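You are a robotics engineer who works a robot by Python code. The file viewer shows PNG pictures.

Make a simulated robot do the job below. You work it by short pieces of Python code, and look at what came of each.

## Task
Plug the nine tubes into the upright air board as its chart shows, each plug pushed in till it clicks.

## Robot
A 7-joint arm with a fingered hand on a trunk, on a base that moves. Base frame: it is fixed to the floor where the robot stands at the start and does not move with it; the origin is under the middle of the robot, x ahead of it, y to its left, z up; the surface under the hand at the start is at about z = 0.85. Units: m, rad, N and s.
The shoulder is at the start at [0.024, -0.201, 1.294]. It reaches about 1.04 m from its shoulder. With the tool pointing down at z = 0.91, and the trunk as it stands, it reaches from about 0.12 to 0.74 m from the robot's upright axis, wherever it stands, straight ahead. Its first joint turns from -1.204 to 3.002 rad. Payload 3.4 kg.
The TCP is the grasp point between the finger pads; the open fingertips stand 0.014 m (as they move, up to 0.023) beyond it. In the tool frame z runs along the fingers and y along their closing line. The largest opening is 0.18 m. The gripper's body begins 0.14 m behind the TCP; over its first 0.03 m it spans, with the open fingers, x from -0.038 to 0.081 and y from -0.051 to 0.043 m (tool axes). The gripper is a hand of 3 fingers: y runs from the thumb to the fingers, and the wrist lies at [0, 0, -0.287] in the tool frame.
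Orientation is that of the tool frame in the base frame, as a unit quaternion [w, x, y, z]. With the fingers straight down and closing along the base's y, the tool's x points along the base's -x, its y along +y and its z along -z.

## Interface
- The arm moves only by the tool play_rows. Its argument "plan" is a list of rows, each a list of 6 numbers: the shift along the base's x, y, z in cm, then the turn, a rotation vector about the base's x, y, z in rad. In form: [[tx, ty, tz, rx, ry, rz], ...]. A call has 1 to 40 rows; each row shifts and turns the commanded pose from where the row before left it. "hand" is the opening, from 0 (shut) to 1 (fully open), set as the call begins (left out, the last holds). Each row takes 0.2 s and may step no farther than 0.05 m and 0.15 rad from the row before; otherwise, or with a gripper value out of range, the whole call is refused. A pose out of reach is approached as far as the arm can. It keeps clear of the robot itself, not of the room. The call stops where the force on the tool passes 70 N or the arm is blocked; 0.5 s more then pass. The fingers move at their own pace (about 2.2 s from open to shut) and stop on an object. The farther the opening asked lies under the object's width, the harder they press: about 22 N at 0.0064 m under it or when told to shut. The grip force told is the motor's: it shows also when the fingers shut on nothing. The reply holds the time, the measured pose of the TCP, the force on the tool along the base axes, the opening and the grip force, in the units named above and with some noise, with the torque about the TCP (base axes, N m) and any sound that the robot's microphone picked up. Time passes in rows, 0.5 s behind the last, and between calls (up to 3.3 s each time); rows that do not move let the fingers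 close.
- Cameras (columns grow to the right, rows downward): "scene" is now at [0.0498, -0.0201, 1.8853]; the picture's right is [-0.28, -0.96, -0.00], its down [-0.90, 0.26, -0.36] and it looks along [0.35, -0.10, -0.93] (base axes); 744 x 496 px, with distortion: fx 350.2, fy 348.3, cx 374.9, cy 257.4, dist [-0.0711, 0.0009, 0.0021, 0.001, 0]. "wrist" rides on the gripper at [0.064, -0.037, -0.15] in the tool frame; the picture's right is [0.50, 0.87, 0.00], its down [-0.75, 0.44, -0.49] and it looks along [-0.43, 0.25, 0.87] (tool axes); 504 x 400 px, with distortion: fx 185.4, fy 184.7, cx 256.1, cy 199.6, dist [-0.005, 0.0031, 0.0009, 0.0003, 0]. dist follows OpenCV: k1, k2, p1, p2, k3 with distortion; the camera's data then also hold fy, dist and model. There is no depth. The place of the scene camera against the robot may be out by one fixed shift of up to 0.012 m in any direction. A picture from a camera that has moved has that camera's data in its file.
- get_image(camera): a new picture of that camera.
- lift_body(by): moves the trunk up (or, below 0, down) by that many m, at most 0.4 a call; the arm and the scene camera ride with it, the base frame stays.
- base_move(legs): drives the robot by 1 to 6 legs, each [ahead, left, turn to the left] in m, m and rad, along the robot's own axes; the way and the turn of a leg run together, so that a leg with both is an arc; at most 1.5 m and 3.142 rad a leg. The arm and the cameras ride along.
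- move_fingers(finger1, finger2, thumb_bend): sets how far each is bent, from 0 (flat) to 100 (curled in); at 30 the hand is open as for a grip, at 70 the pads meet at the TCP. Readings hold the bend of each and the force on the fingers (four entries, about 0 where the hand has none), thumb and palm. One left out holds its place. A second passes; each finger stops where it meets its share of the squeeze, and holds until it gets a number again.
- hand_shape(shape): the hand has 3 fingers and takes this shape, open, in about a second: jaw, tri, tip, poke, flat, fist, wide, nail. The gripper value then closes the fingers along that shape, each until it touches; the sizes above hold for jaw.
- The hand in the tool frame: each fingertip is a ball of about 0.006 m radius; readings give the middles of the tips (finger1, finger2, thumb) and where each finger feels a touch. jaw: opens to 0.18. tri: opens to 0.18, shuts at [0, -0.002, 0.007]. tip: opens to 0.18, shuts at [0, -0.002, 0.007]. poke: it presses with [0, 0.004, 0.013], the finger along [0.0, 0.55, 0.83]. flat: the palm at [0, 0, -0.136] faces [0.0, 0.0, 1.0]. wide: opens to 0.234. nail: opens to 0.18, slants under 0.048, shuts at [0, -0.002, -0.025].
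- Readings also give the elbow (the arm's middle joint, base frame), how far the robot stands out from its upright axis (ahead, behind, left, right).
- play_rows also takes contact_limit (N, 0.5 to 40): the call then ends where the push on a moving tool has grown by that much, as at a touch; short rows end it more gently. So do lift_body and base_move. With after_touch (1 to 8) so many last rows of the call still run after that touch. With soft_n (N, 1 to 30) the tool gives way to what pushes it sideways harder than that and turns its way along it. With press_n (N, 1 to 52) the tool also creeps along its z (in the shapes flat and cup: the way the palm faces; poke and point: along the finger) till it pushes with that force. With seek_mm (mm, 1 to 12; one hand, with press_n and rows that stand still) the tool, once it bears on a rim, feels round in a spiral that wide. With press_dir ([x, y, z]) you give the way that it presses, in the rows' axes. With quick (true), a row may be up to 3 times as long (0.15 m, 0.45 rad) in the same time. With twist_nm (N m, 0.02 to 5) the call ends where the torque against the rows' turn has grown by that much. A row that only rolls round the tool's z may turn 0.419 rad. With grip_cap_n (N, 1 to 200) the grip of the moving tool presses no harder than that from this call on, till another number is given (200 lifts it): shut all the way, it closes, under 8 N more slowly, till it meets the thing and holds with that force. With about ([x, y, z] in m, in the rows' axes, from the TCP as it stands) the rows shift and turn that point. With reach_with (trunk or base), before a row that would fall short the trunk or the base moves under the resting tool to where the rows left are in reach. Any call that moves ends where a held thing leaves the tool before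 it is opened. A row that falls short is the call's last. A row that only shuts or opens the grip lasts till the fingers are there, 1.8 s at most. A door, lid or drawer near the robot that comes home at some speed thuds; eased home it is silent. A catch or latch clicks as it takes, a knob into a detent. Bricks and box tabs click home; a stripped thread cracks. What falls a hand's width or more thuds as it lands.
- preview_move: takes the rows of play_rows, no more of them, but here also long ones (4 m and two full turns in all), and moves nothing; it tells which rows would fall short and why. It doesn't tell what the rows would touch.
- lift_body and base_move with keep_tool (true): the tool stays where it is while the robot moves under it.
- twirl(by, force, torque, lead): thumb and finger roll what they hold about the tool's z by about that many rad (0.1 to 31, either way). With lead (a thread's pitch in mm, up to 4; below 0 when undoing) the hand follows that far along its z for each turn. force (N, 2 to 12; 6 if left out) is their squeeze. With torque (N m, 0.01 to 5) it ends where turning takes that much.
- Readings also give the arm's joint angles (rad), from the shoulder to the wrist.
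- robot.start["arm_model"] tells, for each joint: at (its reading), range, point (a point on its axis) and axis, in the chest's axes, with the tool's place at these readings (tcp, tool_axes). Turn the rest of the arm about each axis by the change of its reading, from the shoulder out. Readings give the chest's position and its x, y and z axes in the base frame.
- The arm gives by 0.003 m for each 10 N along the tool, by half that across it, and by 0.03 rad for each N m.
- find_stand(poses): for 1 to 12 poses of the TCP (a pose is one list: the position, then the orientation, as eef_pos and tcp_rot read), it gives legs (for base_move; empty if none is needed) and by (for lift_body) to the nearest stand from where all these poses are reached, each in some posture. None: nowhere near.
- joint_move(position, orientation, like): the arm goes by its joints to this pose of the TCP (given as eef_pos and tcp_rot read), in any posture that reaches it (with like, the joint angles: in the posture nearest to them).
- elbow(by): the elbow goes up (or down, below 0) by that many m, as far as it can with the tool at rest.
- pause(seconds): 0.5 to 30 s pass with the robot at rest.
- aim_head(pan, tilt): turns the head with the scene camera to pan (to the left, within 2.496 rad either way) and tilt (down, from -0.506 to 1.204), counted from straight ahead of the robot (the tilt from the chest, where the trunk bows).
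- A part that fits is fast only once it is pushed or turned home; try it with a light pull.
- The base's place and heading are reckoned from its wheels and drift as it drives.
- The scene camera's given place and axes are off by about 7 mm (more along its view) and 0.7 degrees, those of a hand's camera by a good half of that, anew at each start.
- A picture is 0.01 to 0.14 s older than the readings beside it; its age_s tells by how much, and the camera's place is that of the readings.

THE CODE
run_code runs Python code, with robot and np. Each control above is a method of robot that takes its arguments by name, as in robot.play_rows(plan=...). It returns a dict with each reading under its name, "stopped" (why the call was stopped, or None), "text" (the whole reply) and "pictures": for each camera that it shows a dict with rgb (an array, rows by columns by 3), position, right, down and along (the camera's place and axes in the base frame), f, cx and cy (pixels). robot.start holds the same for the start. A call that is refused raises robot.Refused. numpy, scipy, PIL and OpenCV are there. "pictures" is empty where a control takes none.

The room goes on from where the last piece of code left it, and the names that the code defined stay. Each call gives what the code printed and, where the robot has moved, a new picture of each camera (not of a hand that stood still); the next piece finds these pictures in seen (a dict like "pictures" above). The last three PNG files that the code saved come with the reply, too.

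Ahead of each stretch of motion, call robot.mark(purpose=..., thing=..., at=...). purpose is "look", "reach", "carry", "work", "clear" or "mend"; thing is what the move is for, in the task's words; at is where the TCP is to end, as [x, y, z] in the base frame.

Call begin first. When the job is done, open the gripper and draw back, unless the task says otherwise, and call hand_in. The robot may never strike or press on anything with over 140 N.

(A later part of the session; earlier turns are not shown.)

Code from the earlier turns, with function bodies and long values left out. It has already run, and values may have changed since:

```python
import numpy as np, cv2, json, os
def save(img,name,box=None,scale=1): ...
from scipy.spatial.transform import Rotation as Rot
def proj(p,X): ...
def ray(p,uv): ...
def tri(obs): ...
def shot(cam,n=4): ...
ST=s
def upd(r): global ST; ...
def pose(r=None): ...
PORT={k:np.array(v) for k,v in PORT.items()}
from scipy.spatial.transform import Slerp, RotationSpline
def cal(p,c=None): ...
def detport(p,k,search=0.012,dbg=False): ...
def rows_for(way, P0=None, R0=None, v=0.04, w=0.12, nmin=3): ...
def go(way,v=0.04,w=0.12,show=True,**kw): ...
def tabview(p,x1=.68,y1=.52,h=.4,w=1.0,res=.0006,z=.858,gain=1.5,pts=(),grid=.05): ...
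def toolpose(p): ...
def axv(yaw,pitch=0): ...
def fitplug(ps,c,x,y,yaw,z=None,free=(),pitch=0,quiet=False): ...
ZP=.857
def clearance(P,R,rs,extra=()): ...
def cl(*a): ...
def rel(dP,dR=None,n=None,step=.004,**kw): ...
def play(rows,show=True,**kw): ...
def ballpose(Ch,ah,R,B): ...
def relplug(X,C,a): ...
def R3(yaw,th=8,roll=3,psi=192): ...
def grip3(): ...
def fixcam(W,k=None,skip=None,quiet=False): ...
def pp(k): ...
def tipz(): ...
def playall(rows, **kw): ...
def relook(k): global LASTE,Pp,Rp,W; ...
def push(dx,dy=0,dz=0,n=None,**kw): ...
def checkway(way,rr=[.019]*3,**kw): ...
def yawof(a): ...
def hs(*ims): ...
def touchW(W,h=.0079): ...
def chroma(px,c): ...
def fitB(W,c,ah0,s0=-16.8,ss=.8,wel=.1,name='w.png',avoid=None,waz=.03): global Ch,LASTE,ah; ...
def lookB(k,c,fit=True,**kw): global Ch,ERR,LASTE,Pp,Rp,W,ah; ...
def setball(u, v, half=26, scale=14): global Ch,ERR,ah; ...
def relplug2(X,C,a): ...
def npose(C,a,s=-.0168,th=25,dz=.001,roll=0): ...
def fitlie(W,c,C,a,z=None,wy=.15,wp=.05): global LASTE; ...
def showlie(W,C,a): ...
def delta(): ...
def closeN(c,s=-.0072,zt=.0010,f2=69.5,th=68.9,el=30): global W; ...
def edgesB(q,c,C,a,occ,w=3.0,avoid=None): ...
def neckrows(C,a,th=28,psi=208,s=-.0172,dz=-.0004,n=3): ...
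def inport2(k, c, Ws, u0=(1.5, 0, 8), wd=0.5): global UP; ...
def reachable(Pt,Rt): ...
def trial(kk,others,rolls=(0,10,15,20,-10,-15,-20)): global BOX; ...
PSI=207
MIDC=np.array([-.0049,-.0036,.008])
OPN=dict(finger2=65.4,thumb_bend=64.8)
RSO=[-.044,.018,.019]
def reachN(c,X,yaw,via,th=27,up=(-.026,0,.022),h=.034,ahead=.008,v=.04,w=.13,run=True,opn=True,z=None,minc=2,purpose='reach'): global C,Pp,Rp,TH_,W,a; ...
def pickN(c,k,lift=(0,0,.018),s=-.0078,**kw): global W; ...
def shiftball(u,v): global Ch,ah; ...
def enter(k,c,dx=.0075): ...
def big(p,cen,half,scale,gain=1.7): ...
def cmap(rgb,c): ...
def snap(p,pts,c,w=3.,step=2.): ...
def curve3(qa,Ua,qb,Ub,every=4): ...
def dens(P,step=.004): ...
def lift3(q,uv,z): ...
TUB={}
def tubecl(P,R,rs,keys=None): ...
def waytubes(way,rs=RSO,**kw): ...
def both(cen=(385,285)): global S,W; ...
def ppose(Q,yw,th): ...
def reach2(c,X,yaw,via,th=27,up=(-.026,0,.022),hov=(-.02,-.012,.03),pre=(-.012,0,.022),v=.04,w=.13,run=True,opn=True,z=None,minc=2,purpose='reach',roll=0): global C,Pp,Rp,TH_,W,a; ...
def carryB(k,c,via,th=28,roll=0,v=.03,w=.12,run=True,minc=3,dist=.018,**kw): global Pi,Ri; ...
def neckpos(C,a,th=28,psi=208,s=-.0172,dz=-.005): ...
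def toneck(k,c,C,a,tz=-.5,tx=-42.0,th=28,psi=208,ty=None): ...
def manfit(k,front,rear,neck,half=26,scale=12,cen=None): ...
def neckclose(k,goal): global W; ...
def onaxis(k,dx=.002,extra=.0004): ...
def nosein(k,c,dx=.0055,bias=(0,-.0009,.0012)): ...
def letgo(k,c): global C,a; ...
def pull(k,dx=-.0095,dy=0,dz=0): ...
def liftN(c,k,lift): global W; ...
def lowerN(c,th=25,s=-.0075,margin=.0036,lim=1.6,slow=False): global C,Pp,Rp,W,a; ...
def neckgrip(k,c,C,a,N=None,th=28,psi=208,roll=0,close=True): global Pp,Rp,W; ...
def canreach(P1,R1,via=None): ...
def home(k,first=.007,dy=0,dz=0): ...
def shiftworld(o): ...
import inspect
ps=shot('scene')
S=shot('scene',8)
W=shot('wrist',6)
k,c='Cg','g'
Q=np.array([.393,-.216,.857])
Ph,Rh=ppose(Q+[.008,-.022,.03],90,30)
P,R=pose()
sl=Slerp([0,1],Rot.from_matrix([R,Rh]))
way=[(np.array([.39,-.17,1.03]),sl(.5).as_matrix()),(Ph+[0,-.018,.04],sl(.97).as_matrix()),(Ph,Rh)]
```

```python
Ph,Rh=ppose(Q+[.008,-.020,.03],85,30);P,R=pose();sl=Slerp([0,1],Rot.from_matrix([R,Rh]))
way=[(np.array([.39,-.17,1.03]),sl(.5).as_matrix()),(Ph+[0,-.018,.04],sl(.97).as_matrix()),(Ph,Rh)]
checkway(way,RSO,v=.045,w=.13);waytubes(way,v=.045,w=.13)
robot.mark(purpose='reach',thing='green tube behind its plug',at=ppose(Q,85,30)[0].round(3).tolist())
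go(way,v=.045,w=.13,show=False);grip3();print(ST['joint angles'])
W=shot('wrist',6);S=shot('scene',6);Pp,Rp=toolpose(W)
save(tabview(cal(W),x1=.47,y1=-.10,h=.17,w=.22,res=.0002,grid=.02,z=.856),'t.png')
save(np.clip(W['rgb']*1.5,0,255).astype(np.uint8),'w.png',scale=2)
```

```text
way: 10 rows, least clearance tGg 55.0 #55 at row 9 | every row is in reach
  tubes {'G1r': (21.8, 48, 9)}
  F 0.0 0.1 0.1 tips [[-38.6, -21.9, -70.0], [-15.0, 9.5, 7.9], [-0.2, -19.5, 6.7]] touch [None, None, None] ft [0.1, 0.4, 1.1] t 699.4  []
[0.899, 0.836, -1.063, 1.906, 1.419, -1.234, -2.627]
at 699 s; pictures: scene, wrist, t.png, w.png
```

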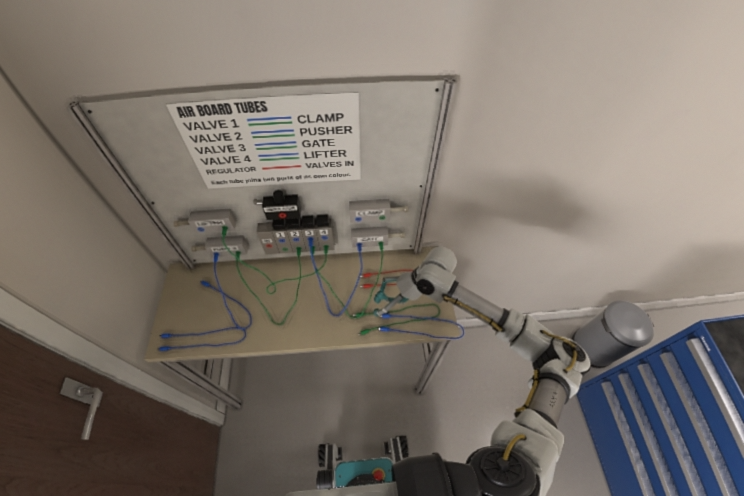

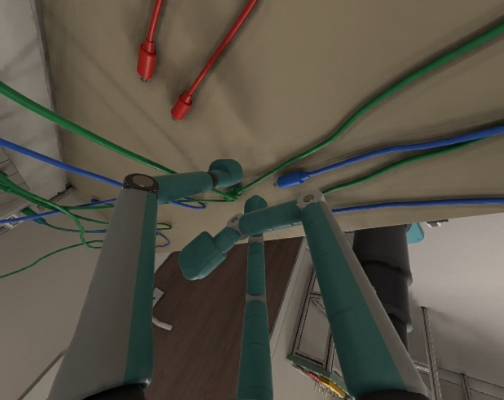

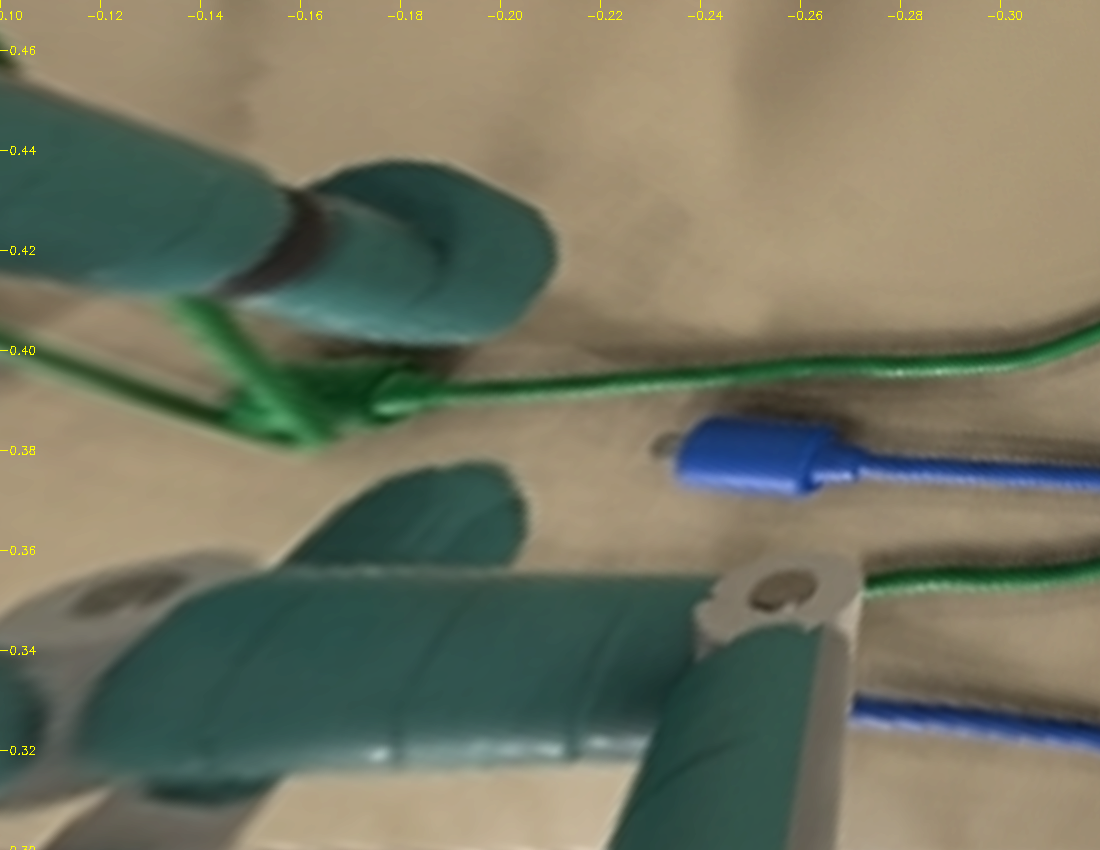

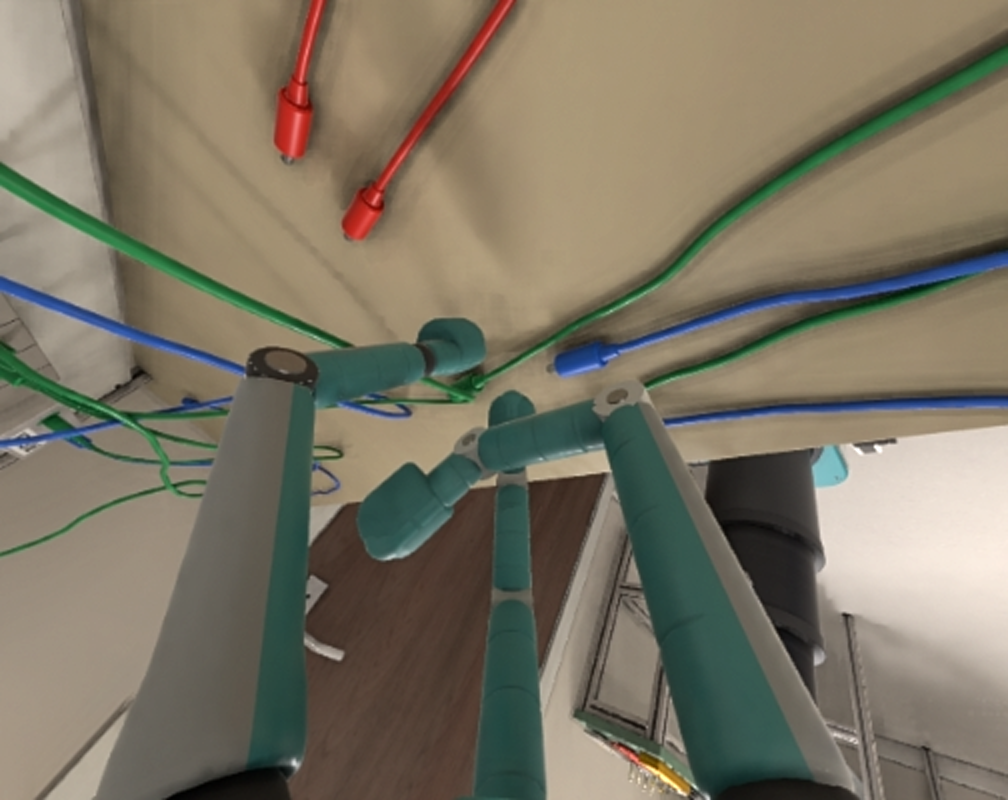

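```python
save(tabview(cal(S),x1=.62,y1=-.08,h=.38,w=.50,res=.00045),'t.png')
print(W['position'],Pp+Rp@MIDC)
f=np.array(ST['fingertips']);P1,R1=ppose([.392,-.211,.857],86,30);print((P1+f@R1.T).round(4),tubecl(P1,R1,RSO,['G1r']))
```

```text
[ 0.4509 -0.3544  0.999 ] [ 0.4013 -0.2305  0.8852]
[[ 0.3926 -0.2169  0.9437]
 [ 0.376  -0.2073  0.8586]
 [ 0.4084 -0.2102  0.8596]] {'G1r': (4.1, 51)}
at 699 s; pictures: t.png
```

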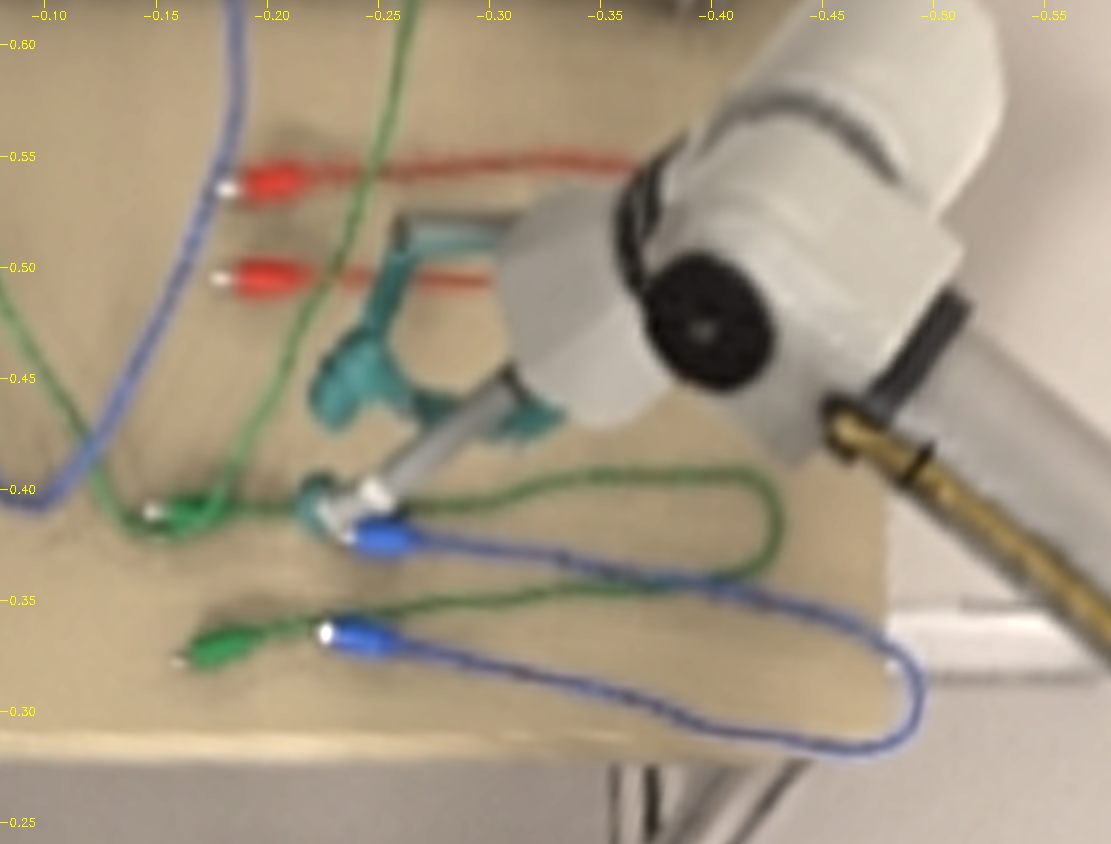

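```python
for X in [(.42,-.24),(.425,-.25),(.43,-.25),(.43,-.26),(.44,-.27)]:
    for yw in (65,75,85):
        pk=npose(np.array([*X,ZP]),axv(yw),s=-.007,th=29);print(X,yw,tubecl(*pk,RSO,['G1r']),cl(*pk,RSO))
```

```text
(0.42, -0.24) 65 {'G1r': (37.5, 24)} tGg 58.5 #55
(0.42, -0.24) 75 {'G1r': (32.6, 55)} tGg 49.6 #55
(0.42, -0.24) 85 {'G1r': (22.7, 55)} tGg 42.5 #55
(0.425, -0.25) 65 {'G1r': (43.4, 25)} tGg 58.4 #55
(0.425, -0.25) 75 {'G1r': (40.5, 55)} tGg 48.9 #55
(0.425, -0.25) 85 {'G1r': (30.8, 55)} tGg 40.6 #55
(0.43, -0.25) 65 {'G1r': (41.0, 26)} tGg 54.4 #55
(0.43, -0.25) 75 {'G1r': (39.1, 55)} tGg 45.0 #55
(0.43, -0.25) 85 {'G1r': (29.8, 55)} tGg 36.6 #55
(0.43, -0.26) 65 {'G1r': (49.1, 1)} tGg 60.1 #55
(0.43, -0.26) 75 {'G1r': (48.2, 1)} tGg 50.3 #55
(0.43, -0.26) 85 {'G1r': (39.1, 55)} tGg 41.1 #55
(0.44, -0.27) 65 {'G1r': (50.8, 0)} tGg 60.4 #55
(0.44, -0.27) 75 {'G1r': (50.2, 0)} tGg 50.6 #55
(0.44, -0.27) 85 {'G1r': (46.5, 55)} tGg 41.0 #55
at 699 s; pictures: none, as the robot has not moved
```

```python
Q=np.array([.392,-.208,.857]);Pt,Rt=ppose(Q+[0,0,.0035],85,30);print(tubecl(Pt,Rt,RSO,['G1r']))
dP=Pt-Pp;dR=Rot.from_matrix(Rt@Rp.T).as_rotvec();print(dP,dR)
rows=sum([rel(dP*np.array(wv),dR*wr,n=1) for wv,wr in [([.5,.25,.1],.4),([.4,.4,.27],.45),([.1,.25,.38],.15),([0,.1,.25],0)]],[])
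play(rows,show=False,grip_cap_n=40);play(rel([0,0,-.0096],n=12),contact_limit=1.6,show=False);grip3();tipz()
W=touchW(shot('wrist',6),.0076);Pp,Rp=toolpose(W);f=np.array(ST['fingertips']);print((Pp+f@Rp.T).round(4),(Pp+Rp@MIDC).round(4))
save(tabview(cal(W),x1=.43,y1=-.14,h=.08,w=.13,res=.00012,grid=.01,z=.855,pts=[Pp+Rp@MIDC]),'t.png')
save(big(W,(250,190),(70,55),7),'w.png')
```

```text
{'G1r': (2.5, 50)}
[-0.0093  0.0225 -0.0247] [-0.0009  0.0006  0.0025]
  F 0.0 0.0 1.2 tips [[-38.6, -21.9, -70.0], [-14.8, 8.6, 6.5], [-0.2, -19.5, 6.7]] touch [None, None, [4.0, -21.7, 13.7]] ft [-0.4, 0.3, 1.7] t 703.3 stopped in row 11: the force on the tool changed by as much as was asked; the commanded pose now lies on the row's line, as far along as the tool got []
  tip heights (eef) [92.5  8.7  8.5]
  touch z corr 1.1
[[ 0.3946 -0.2175  0.942 ]
 [ 0.379  -0.208   0.8582]
 [ 0.4106 -0.211   0.8579]] [ 0.3942 -0.2115  0.8552]
origin 180 135 scale 7
at 703 s; pictures: scene, wrist, t.png, w.png
```

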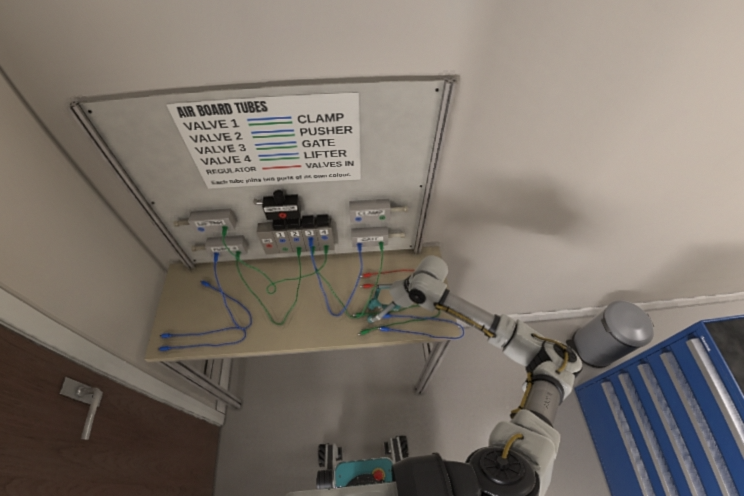

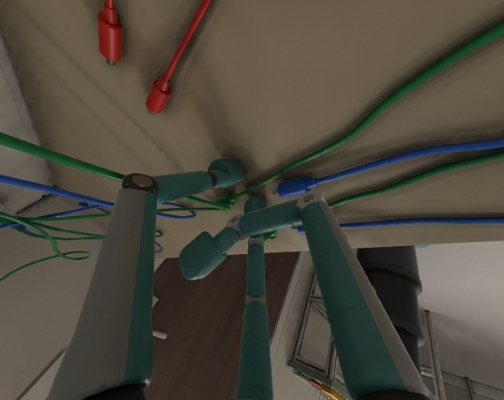

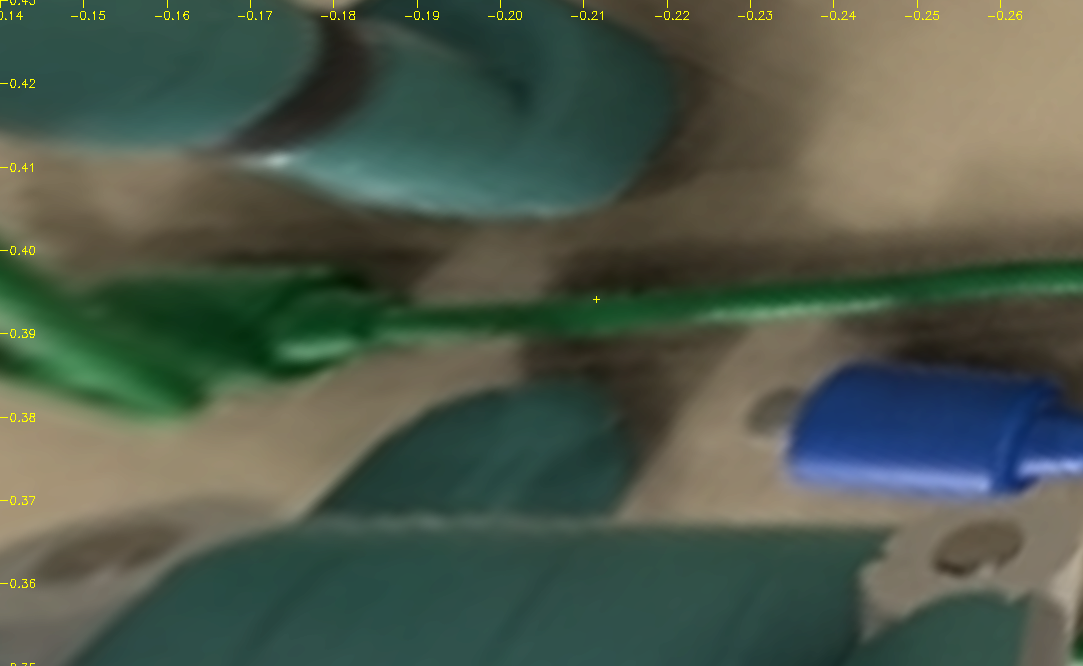

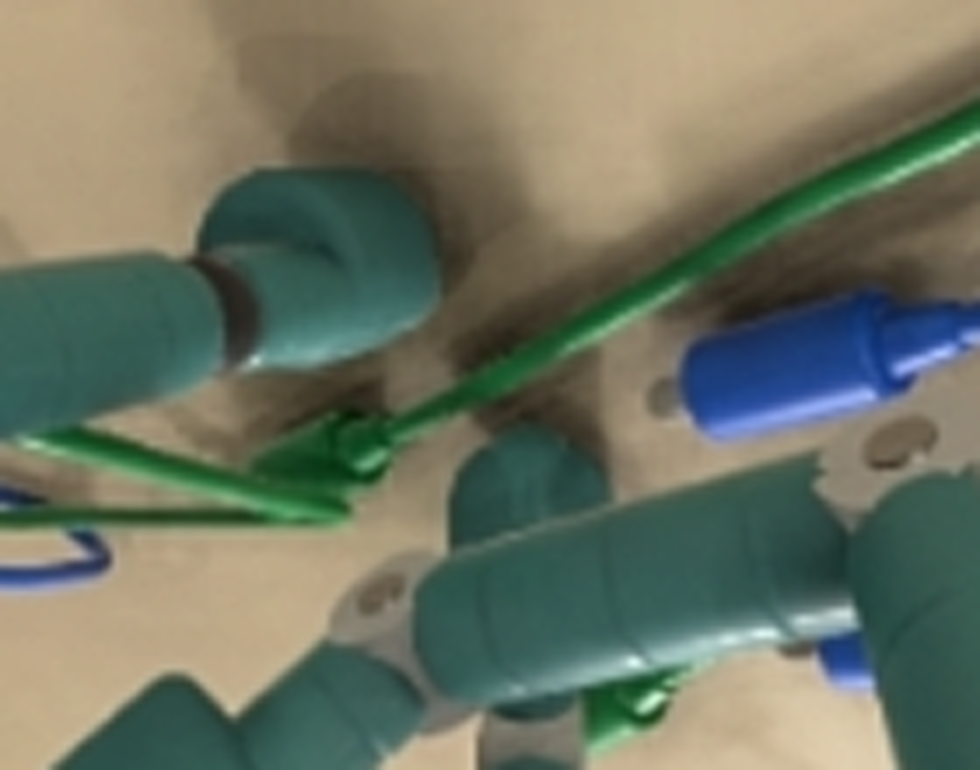

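```python
play(rel([-.002,.003,.0027],n=1),show=False)
upd(robot.move_fingers(finger2=70.3,thumb_bend=70.3));grip3();tipz();print(ST['bend'])
f=np.array(ST['fingertips']);print('apart',np.linalg.norm(f[1]-f[2]))
W=shot('wrist',6);save(big(W,(250,190),(70,55),7),'w.png')
```

```text
F 0.0 0.5 0.1 tips [[-38.6, -21.9, -70.0], [-6.1, 4.6, 6.9], [-0.2, -7.9, 8.9]] touch [None, [-3.7, 6.9, 14.6], None] ft [0.06, 0.24, 0.34] t 705.3  []
  tip heights (eef) [96.2  9.1  7.6]
[100.0, 70.0, 70.0]
apart 0.013966388223159201
origin 180 135 scale 7
at 705 s; pictures: scene, wrist, w.png
```

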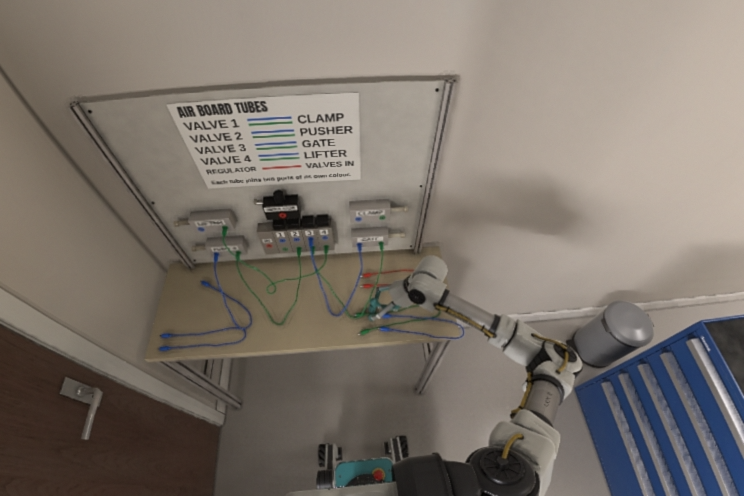

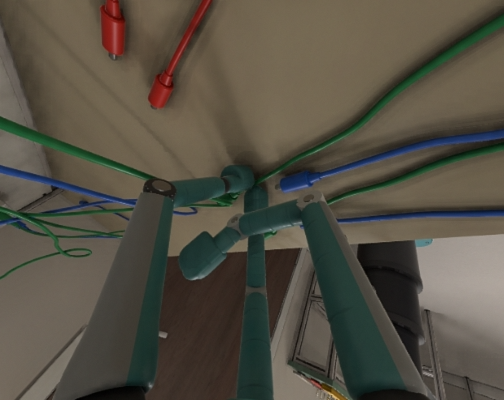

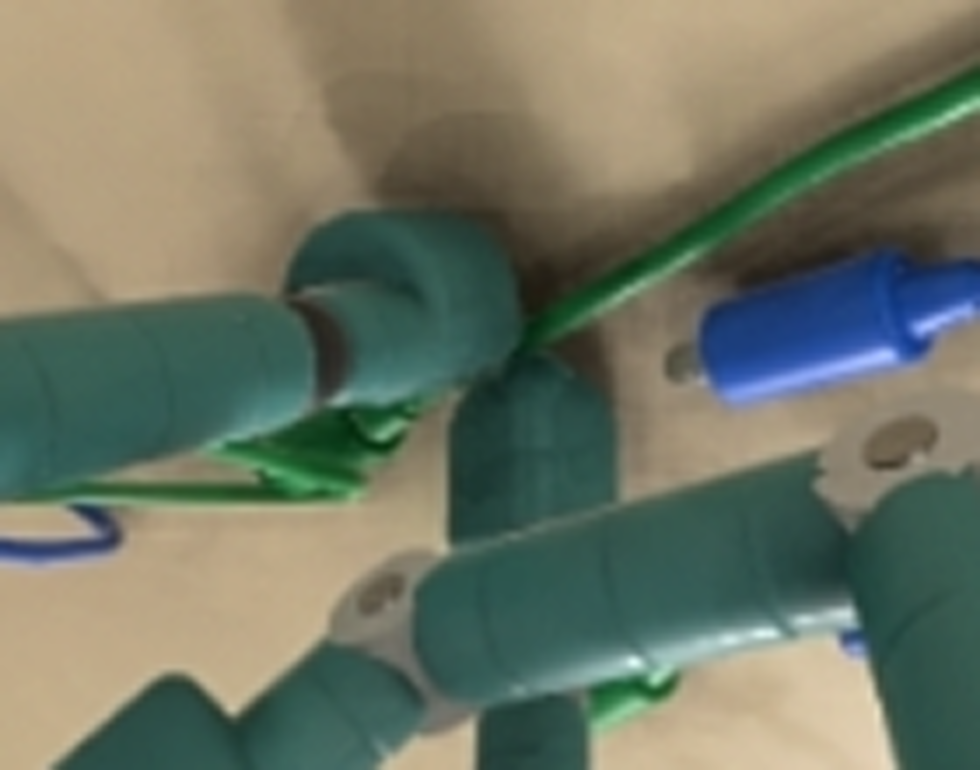

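```python
robot.mark(purpose='carry',thing='green tube plug out from under the fitted tube',at=(pose()[0]+[.022,-.068,0]).round(3).tolist())
playall(rel([.003,-.003,.0025],n=1)+rel([.006,-.009,.004],n=1)+rel([.005,-.012,.003],n=1));grip3()
W=shot('wrist',6);save(big(W,(250,190),(70,55),7),'w.png')
```

```text
F 0.1 0.0 0.0 tips [[-38.6, -21.9, -70.0], [-6.0, 3.5, 7.7], [-0.2, -7.9, 8.9]] touch [None, None, None] ft [0.7, -0.4, 0.3] t 706.4  []
origin 180 135 scale 7
at 706 s; pictures: scene, wrist, w.png
```

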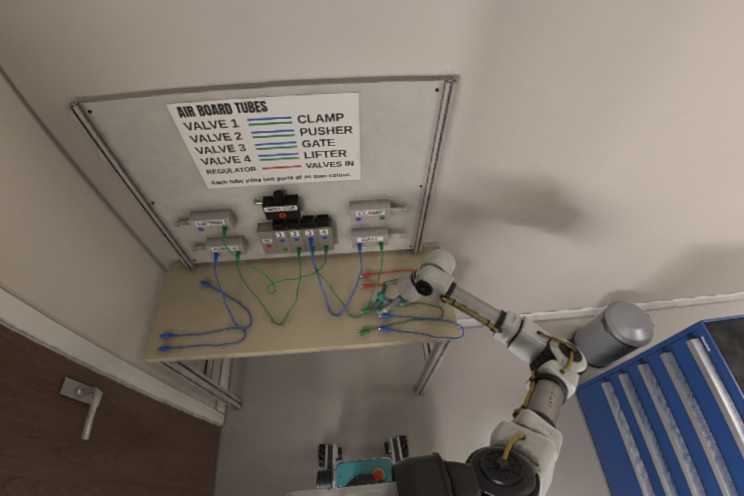

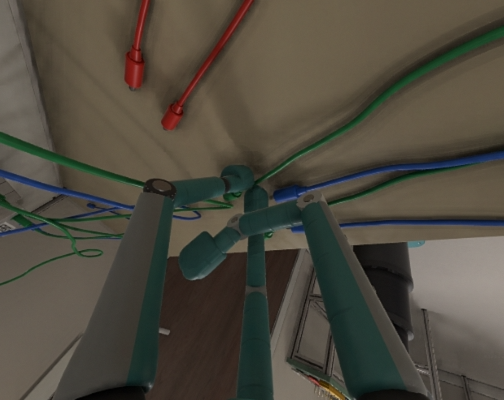

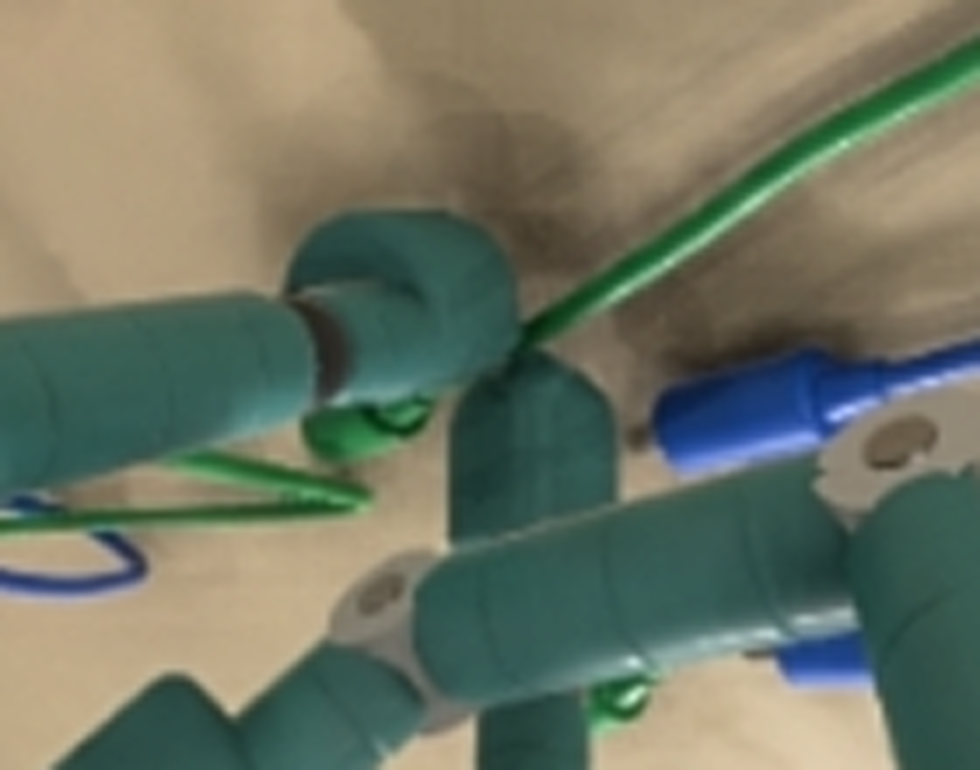

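```python
playall(rel([.004,-.010,.004],n=1)+rel([.005,-.016,0],n=1)+rel([.003,-.013,-.006],n=1)+rel([0,-.005,-.0065],n=1));grip3();tipz()
W=shot('wrist',6);Pp,Rp=toolpose(W);print(Pp+Rp@MIDC);S=shot('scene',6)
save(hs(big(W,(250,190),(55,55),7),big(S,(395,305),(55,55),7)),'w.png')
```

```text
F 0.0 0.0 0.0 tips [[-38.6, -21.9, -70.0], [-6.0, 3.5, 7.7], [-0.2, -7.9, 8.9]] touch [None, None, None] ft [0.8, 0.6, 0.1] t 707.7  []
  tip heights (eef) [96.1  8.5  7.5]
[ 0.4172 -0.2764  0.8593]
origin 195 135 scale 7
origin 340 250 scale 7
at 708 s; pictures: scene, wrist, w.png
```

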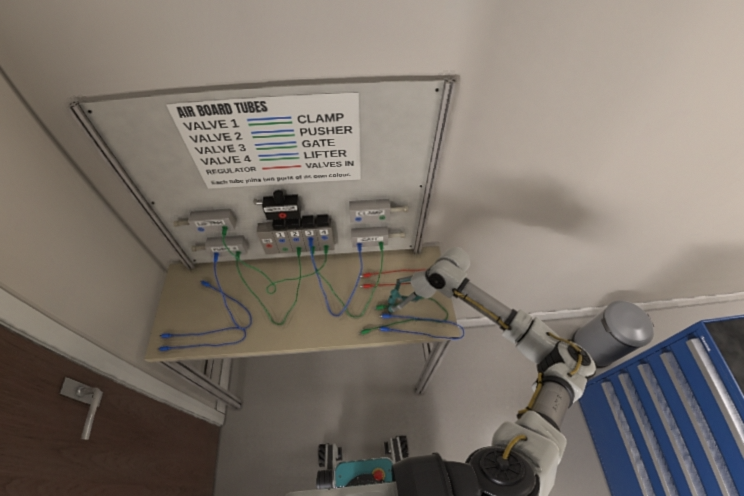

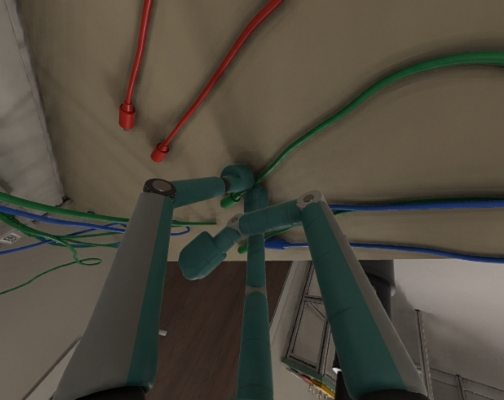

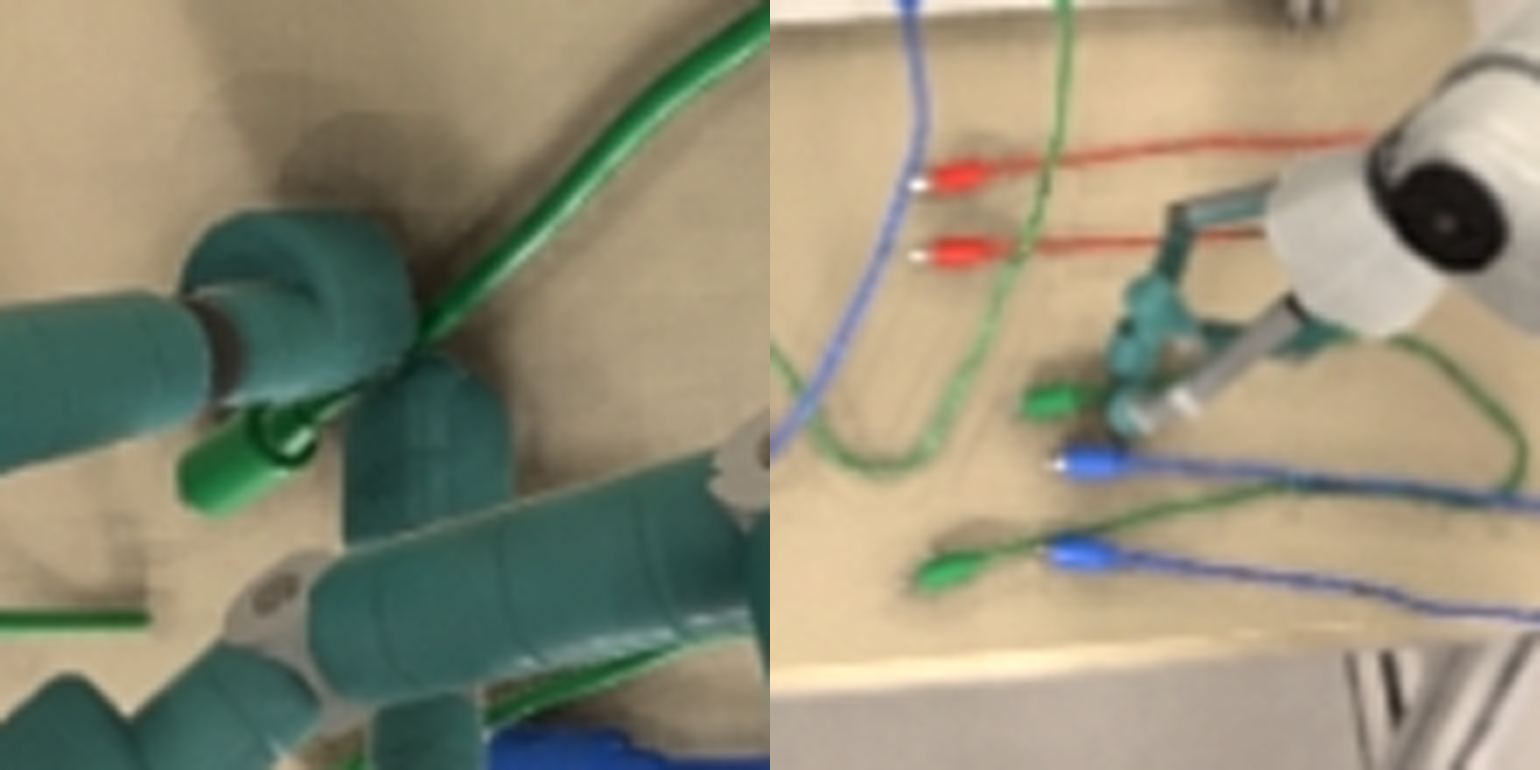

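```python
robot.mark(purpose='reach',thing='green tube plug',at=[.412,-.24,.862])
upd(robot.move_fingers(**OPN));grip3()
W=shot('wrist',6);Pp,Rp=toolpose(W);S=shot('scene',6)
C,a=fitplug([W],c,.412,-.232,95,quiet=True);C,a=fitlie(W,c,C,a,wy=.03);showlie(W,C,a)
for th in (27,30):
    pk=npose(C,a,s=-.007,th=th);print(tubecl(*pk,RSO,['G1r']),cl(*pk,RSO),(pk[0]+np.array(ST['fingertips'])@pk[1].T).round(4))
save(tabview(cal(S),x1=.50,y1=-.14,h=.24,w=.38,res=.00035),'t.png')
```

```text
F 0.0 0.0 0.2 tips [[-38.6, -21.9, -70.0], [-15.8, 9.7, 7.3], [-0.2, -20.4, 6.4]] touch [None, None, None] ft [-0.2, -0.1, 0.05] t 708.8  []
lying [ 412.2 -229.7  111.7] n 67 rms 0.46
{'G1r': (-12.7, 55)} tGg 38.5 #58 [[ 0.4162 -0.237   0.9449]
 [ 0.3981 -0.2397  0.8603]
 [ 0.4298 -0.2277  0.861 ]]
{'G1r': (-10.6, 55)} tGg 36.8 #59 [[ 0.4179 -0.2412  0.9447]
 [ 0.3981 -0.2398  0.8604]
 [ 0.4299 -0.2278  0.8611]]
at 709 s; pictures: scene, wrist, w.png, t.png
```

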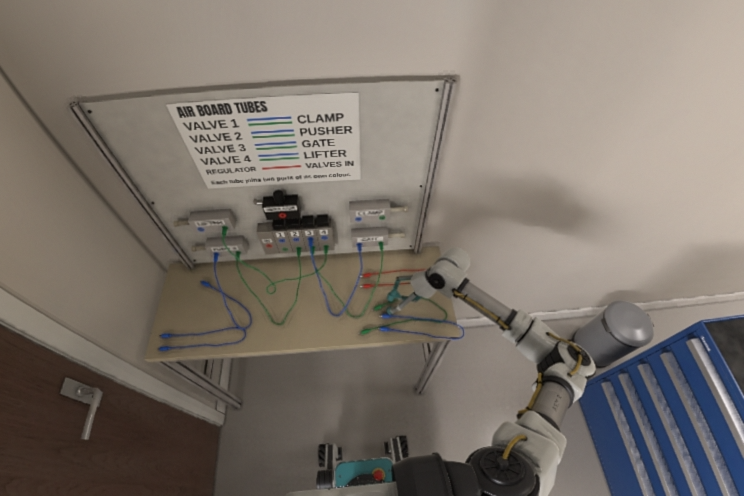

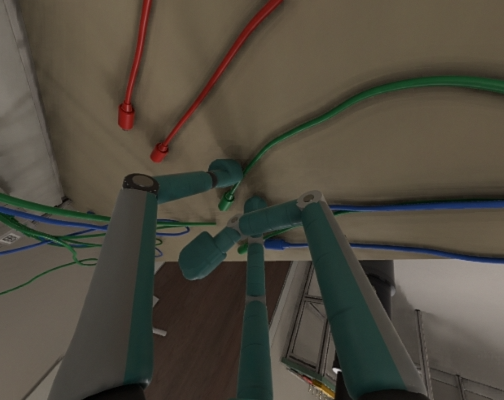

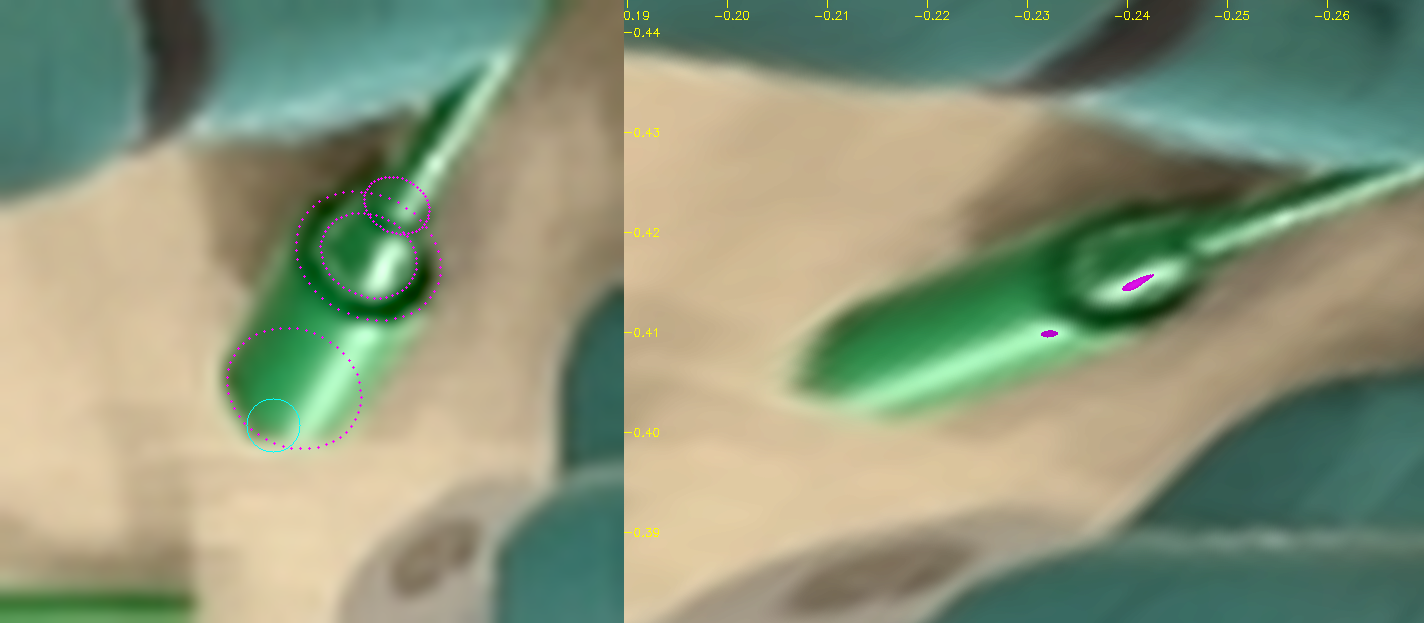

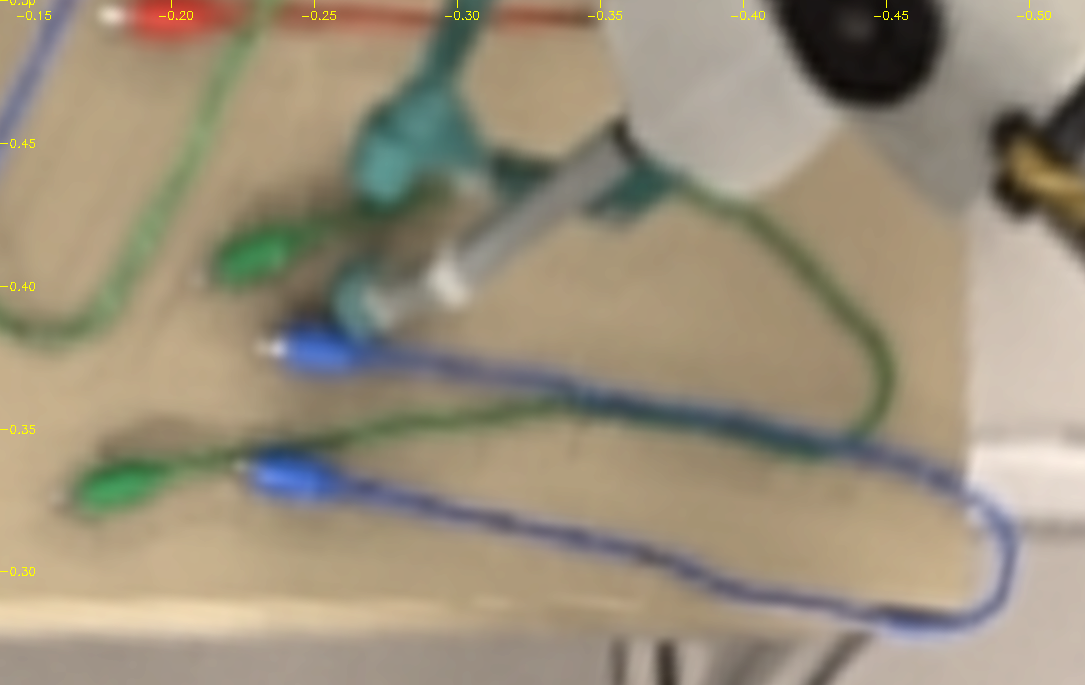

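```python
DY=0
def npose(C,a,s=-.0168,th=25,dz=.001,roll=0):
    R=R3(yawof(a)+DY,th,roll,PSI);return C+s*a+[0,0,dz]-R@MIDC,R
for DY in (-6,-10,-14):
  for th in (29,32):
    pk=npose(C,a,s=-.0078,th=th);print(DY,th,tubecl(*pk,RSO,['G1r']),canreach(*pk),relplug(pk[0]+np.array(ST['fingertips'])[1:]@pk[1].T,C,a).tolist(),np.round(yawof(pk[1].T@a)%360))
DY=0;print(ST['joint angles'],[j['range'] for j in robot.start['arm_model']['joints']] if 'joints' in robot.start['arm_model'] else robot.start['arm_model'])
```

```text
-6 29 {'G1r': (-5.6, 55)} would fall short: row 6, 7, 8 (row 6: joint 7 at its end (1 is at the shoulder); short by 0.005 m and 0.052 rad; another posture of the arm reaches the last pose; with reach_with the robot looks for a place from which the rows are in reach) [[-3.2, 16.4, 3.4], [-7.4, -17.2, 4.1]] 200.0
-6 32 {'G1r': (-1.8, 55)} would fall short: row 6, 7, 8 (row 6: joint 7 at its end (1 is at the shoulder); short by 0.005 m and 0.07 rad; another posture of the arm reaches the last pose; with reach_with the robot looks for a place from which the rows are in reach) [[-3.3, 16.4, 3.5], [-7.5, -17.2, 4.2]] 200.0
-10 29 {'G1r': (-1.8, 55)} would fall short: row 8 (row 8: joint 7 at its end (1 is at the shoulder); short by 0.004 m and 0.035 rad; another posture of the arm reaches the last pose; with reach_with the robot looks for a place from which the rows are in reach) [[-2.1, 16.0, 3.4], [-8.6, -17.2, 4.1]] 196.0
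-10 32 {'G1r': (2.0, 55)} would fall short: row 7, 8 (row 7: joint 7 at its end (1 is at the shoulder); short by 0.004 m and 0.052 rad; another posture of the arm reaches the last pose; with reach_with the robot looks for a place from which the rows are in reach) [[-2.2, 16.1, 3.5], [-8.7, -17.2, 4.2]] 195.0
-14 29 {'G1r': (2.0, 55)} every row is in reach [[-0.9, 15.6, 3.4], [-9.8, -17.1, 4.1]] 191.0
-14 32 {'G1r': (6.0, 55)} every row is in reach [[-1.1, 15.6, 3.5], [-9.9, -17.1, 4.2]] 191.0
[0.869, 0.864, -1.044, 1.799, 1.468, -1.216, -2.775] {'at': [2.093, -0.00192, -1.25105, 1.21876, 1.9792, -2.00957, -0.17471], 'range': [[-1.15192, 2.96706], [-0.40143, 2.56563], [-2.56563, 2.56563], [0.03491, 2.51327], [-2.86234, 2.86234], [-2.00713, 2.00713], [-3.00197, 3.00197]], 'point': [[0.016, -0.1242, 0.0007], [0.016, -0.1991, 0.0008], [0.1159, -0.1988, 0.0587], [0.3438, -0.1676, 0.2025], [0.3885, -0.0766, 0.263], [0.4898, 0.1274, 0.3673], [0.4909, 0.1272, 0.3123]], 'axis': [[0.0, -1.0, 0.0014], [0.5015, -0.0013, -0.8652], [0.8652, 0.0026, 0.5015], [-0.4755, -0.3132, 0.822], [0.1489, 0.8923, 0.4261], [0.9846, -0.1739, 0.0201], [0.0201, -0.002, -0.9998]], 'slides': [False, False, False, False, False, False, False], 'tcp': [0.4956, 0.1268, 0.0801], 'tool_axes': [[-0.9998, 0.0, -0.0201], [0.0, 1.0, -0.002], [0.0201, -0.002, -0.9998]]}
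at 709 s; pictures: scene, wrist
```

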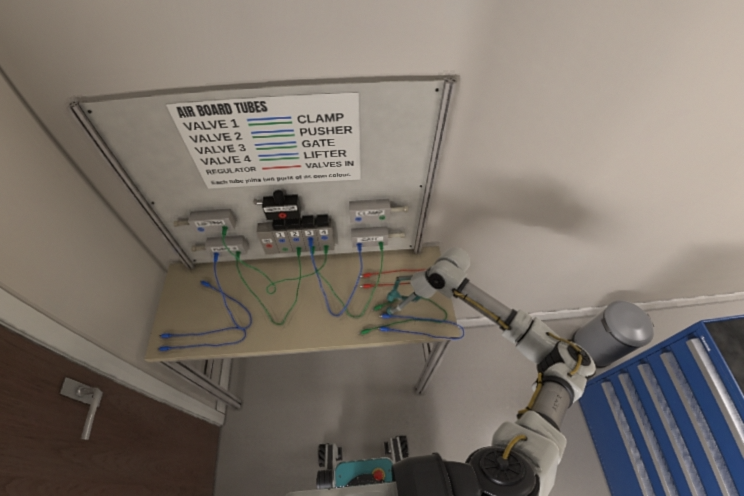

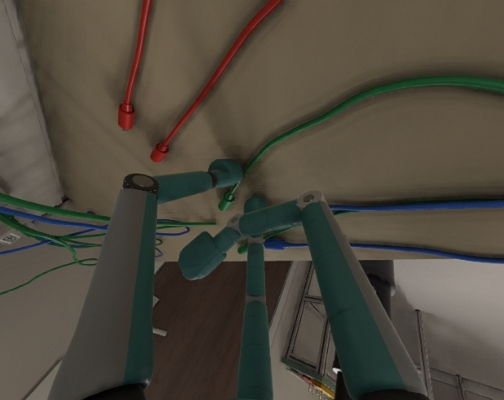

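```python
DY=-14;TH_=30
lowerN(c,th=30,s=-.0075,margin=.003)
print(ST['joint angles'])
```

```text
move [-0.1 39.6  1.2] [-0.1 -0.1 12.9] tGg 40.8 #57
  F 0.0 2.3 0.1 tips [[-38.6, -21.9, -70.0], [-14.9, 9.0, 7.9], [-0.2, -20.4, 6.4]] touch [None, [-12.6, 11.5, 14.6], None] ft [-0.5, -0.4, 1.8] t 712.4 stopped in row 9: the force on the tool changed by as much as was asked; the commanded pose now lies on the row's line, as far along as the tool got []
  tip heights (eef) [91.9  6.8  8.4]
  touch z corr 0.6
lying [ 412.  -227.6  111.3] n 61 rms 0.45
  tips rel plug [[-2.6, 13.7, 0.9], [-10.7, -18.2, 2.4]] closed mid [-8.9, -1.0, -0.8]
[0.932, 0.737, -1.072, 1.682, 1.522, -1.321, -2.983]
at 712 s; pictures: scene, wrist, w.png
```

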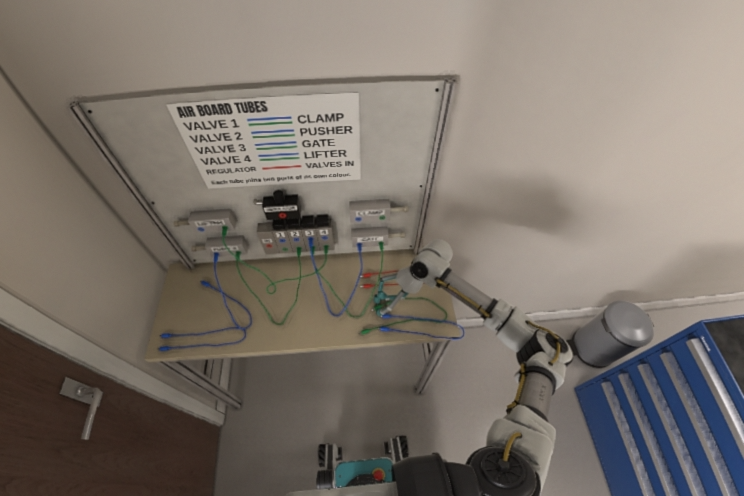

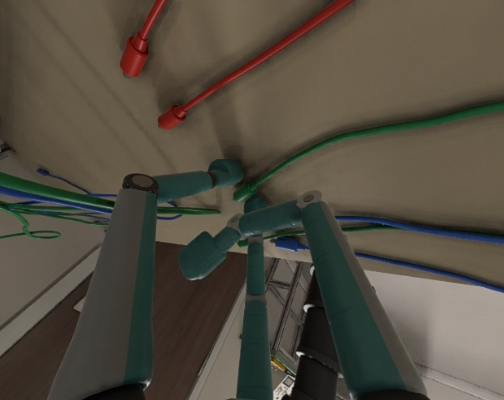

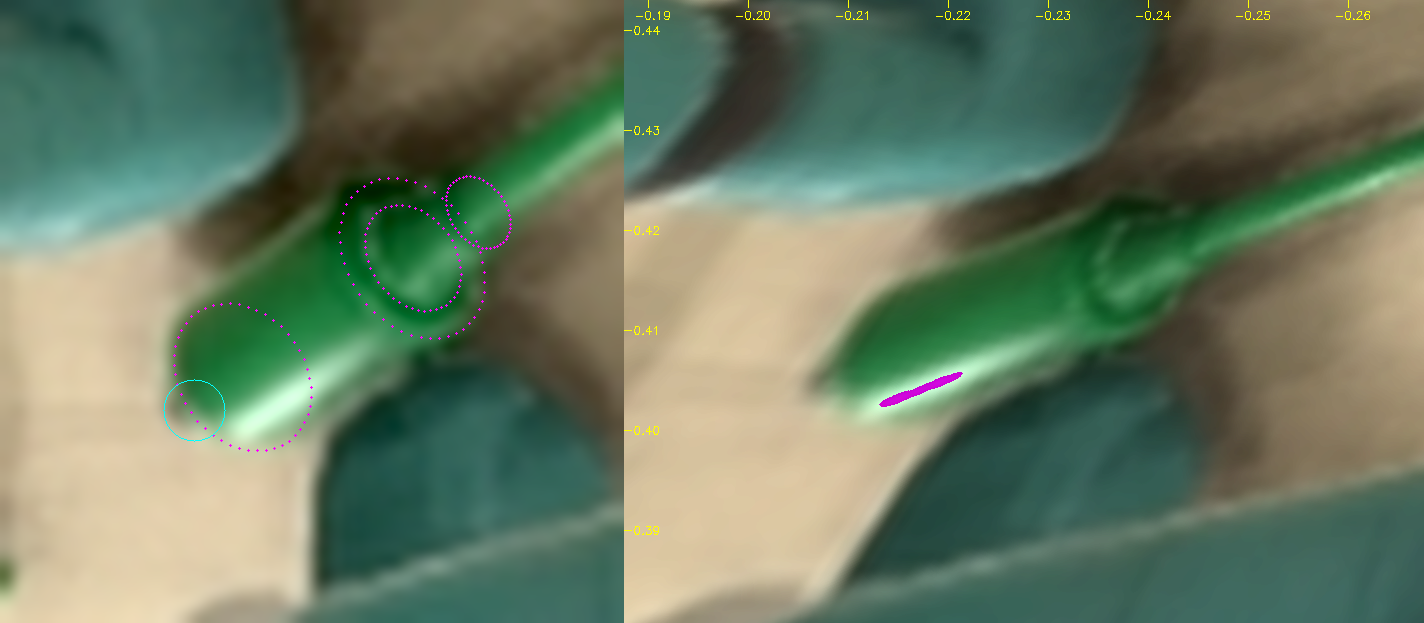

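```python
C=C+.0008*np.cross([0,0,1],a);PSI=196
closeN(c,s=-.0072,el=30);PSI=207;DY=0
```

```text
shift [-2.3  0.9  2.2]
  F 0.0 8.9 8.3 tips [[-38.6, -21.9, -70.0], [-9.2, 7.4, 9.2], [0.0, -12.8, 7.2]] touch [None, [-7.5, 3.6, 10.2], [-0.9, -9.1, 8.6]] ft [-0.18, 0.2, 1.38] t 714.3  []
  tip heights (eef) [95.3  7.   9.2]
[100.0, 68.0, 69.0]
inhand az 195.7 el 31.7 pinch at [-6.   0.1  0.1] ball [-25.2  -8.7  23.1] n 33 rms 0.29
  contact offset: forward 0.3 down 1.2 | tips apart 22.3 touches apart 14.4
at 714 s; pictures: scene, wrist, w.png
```

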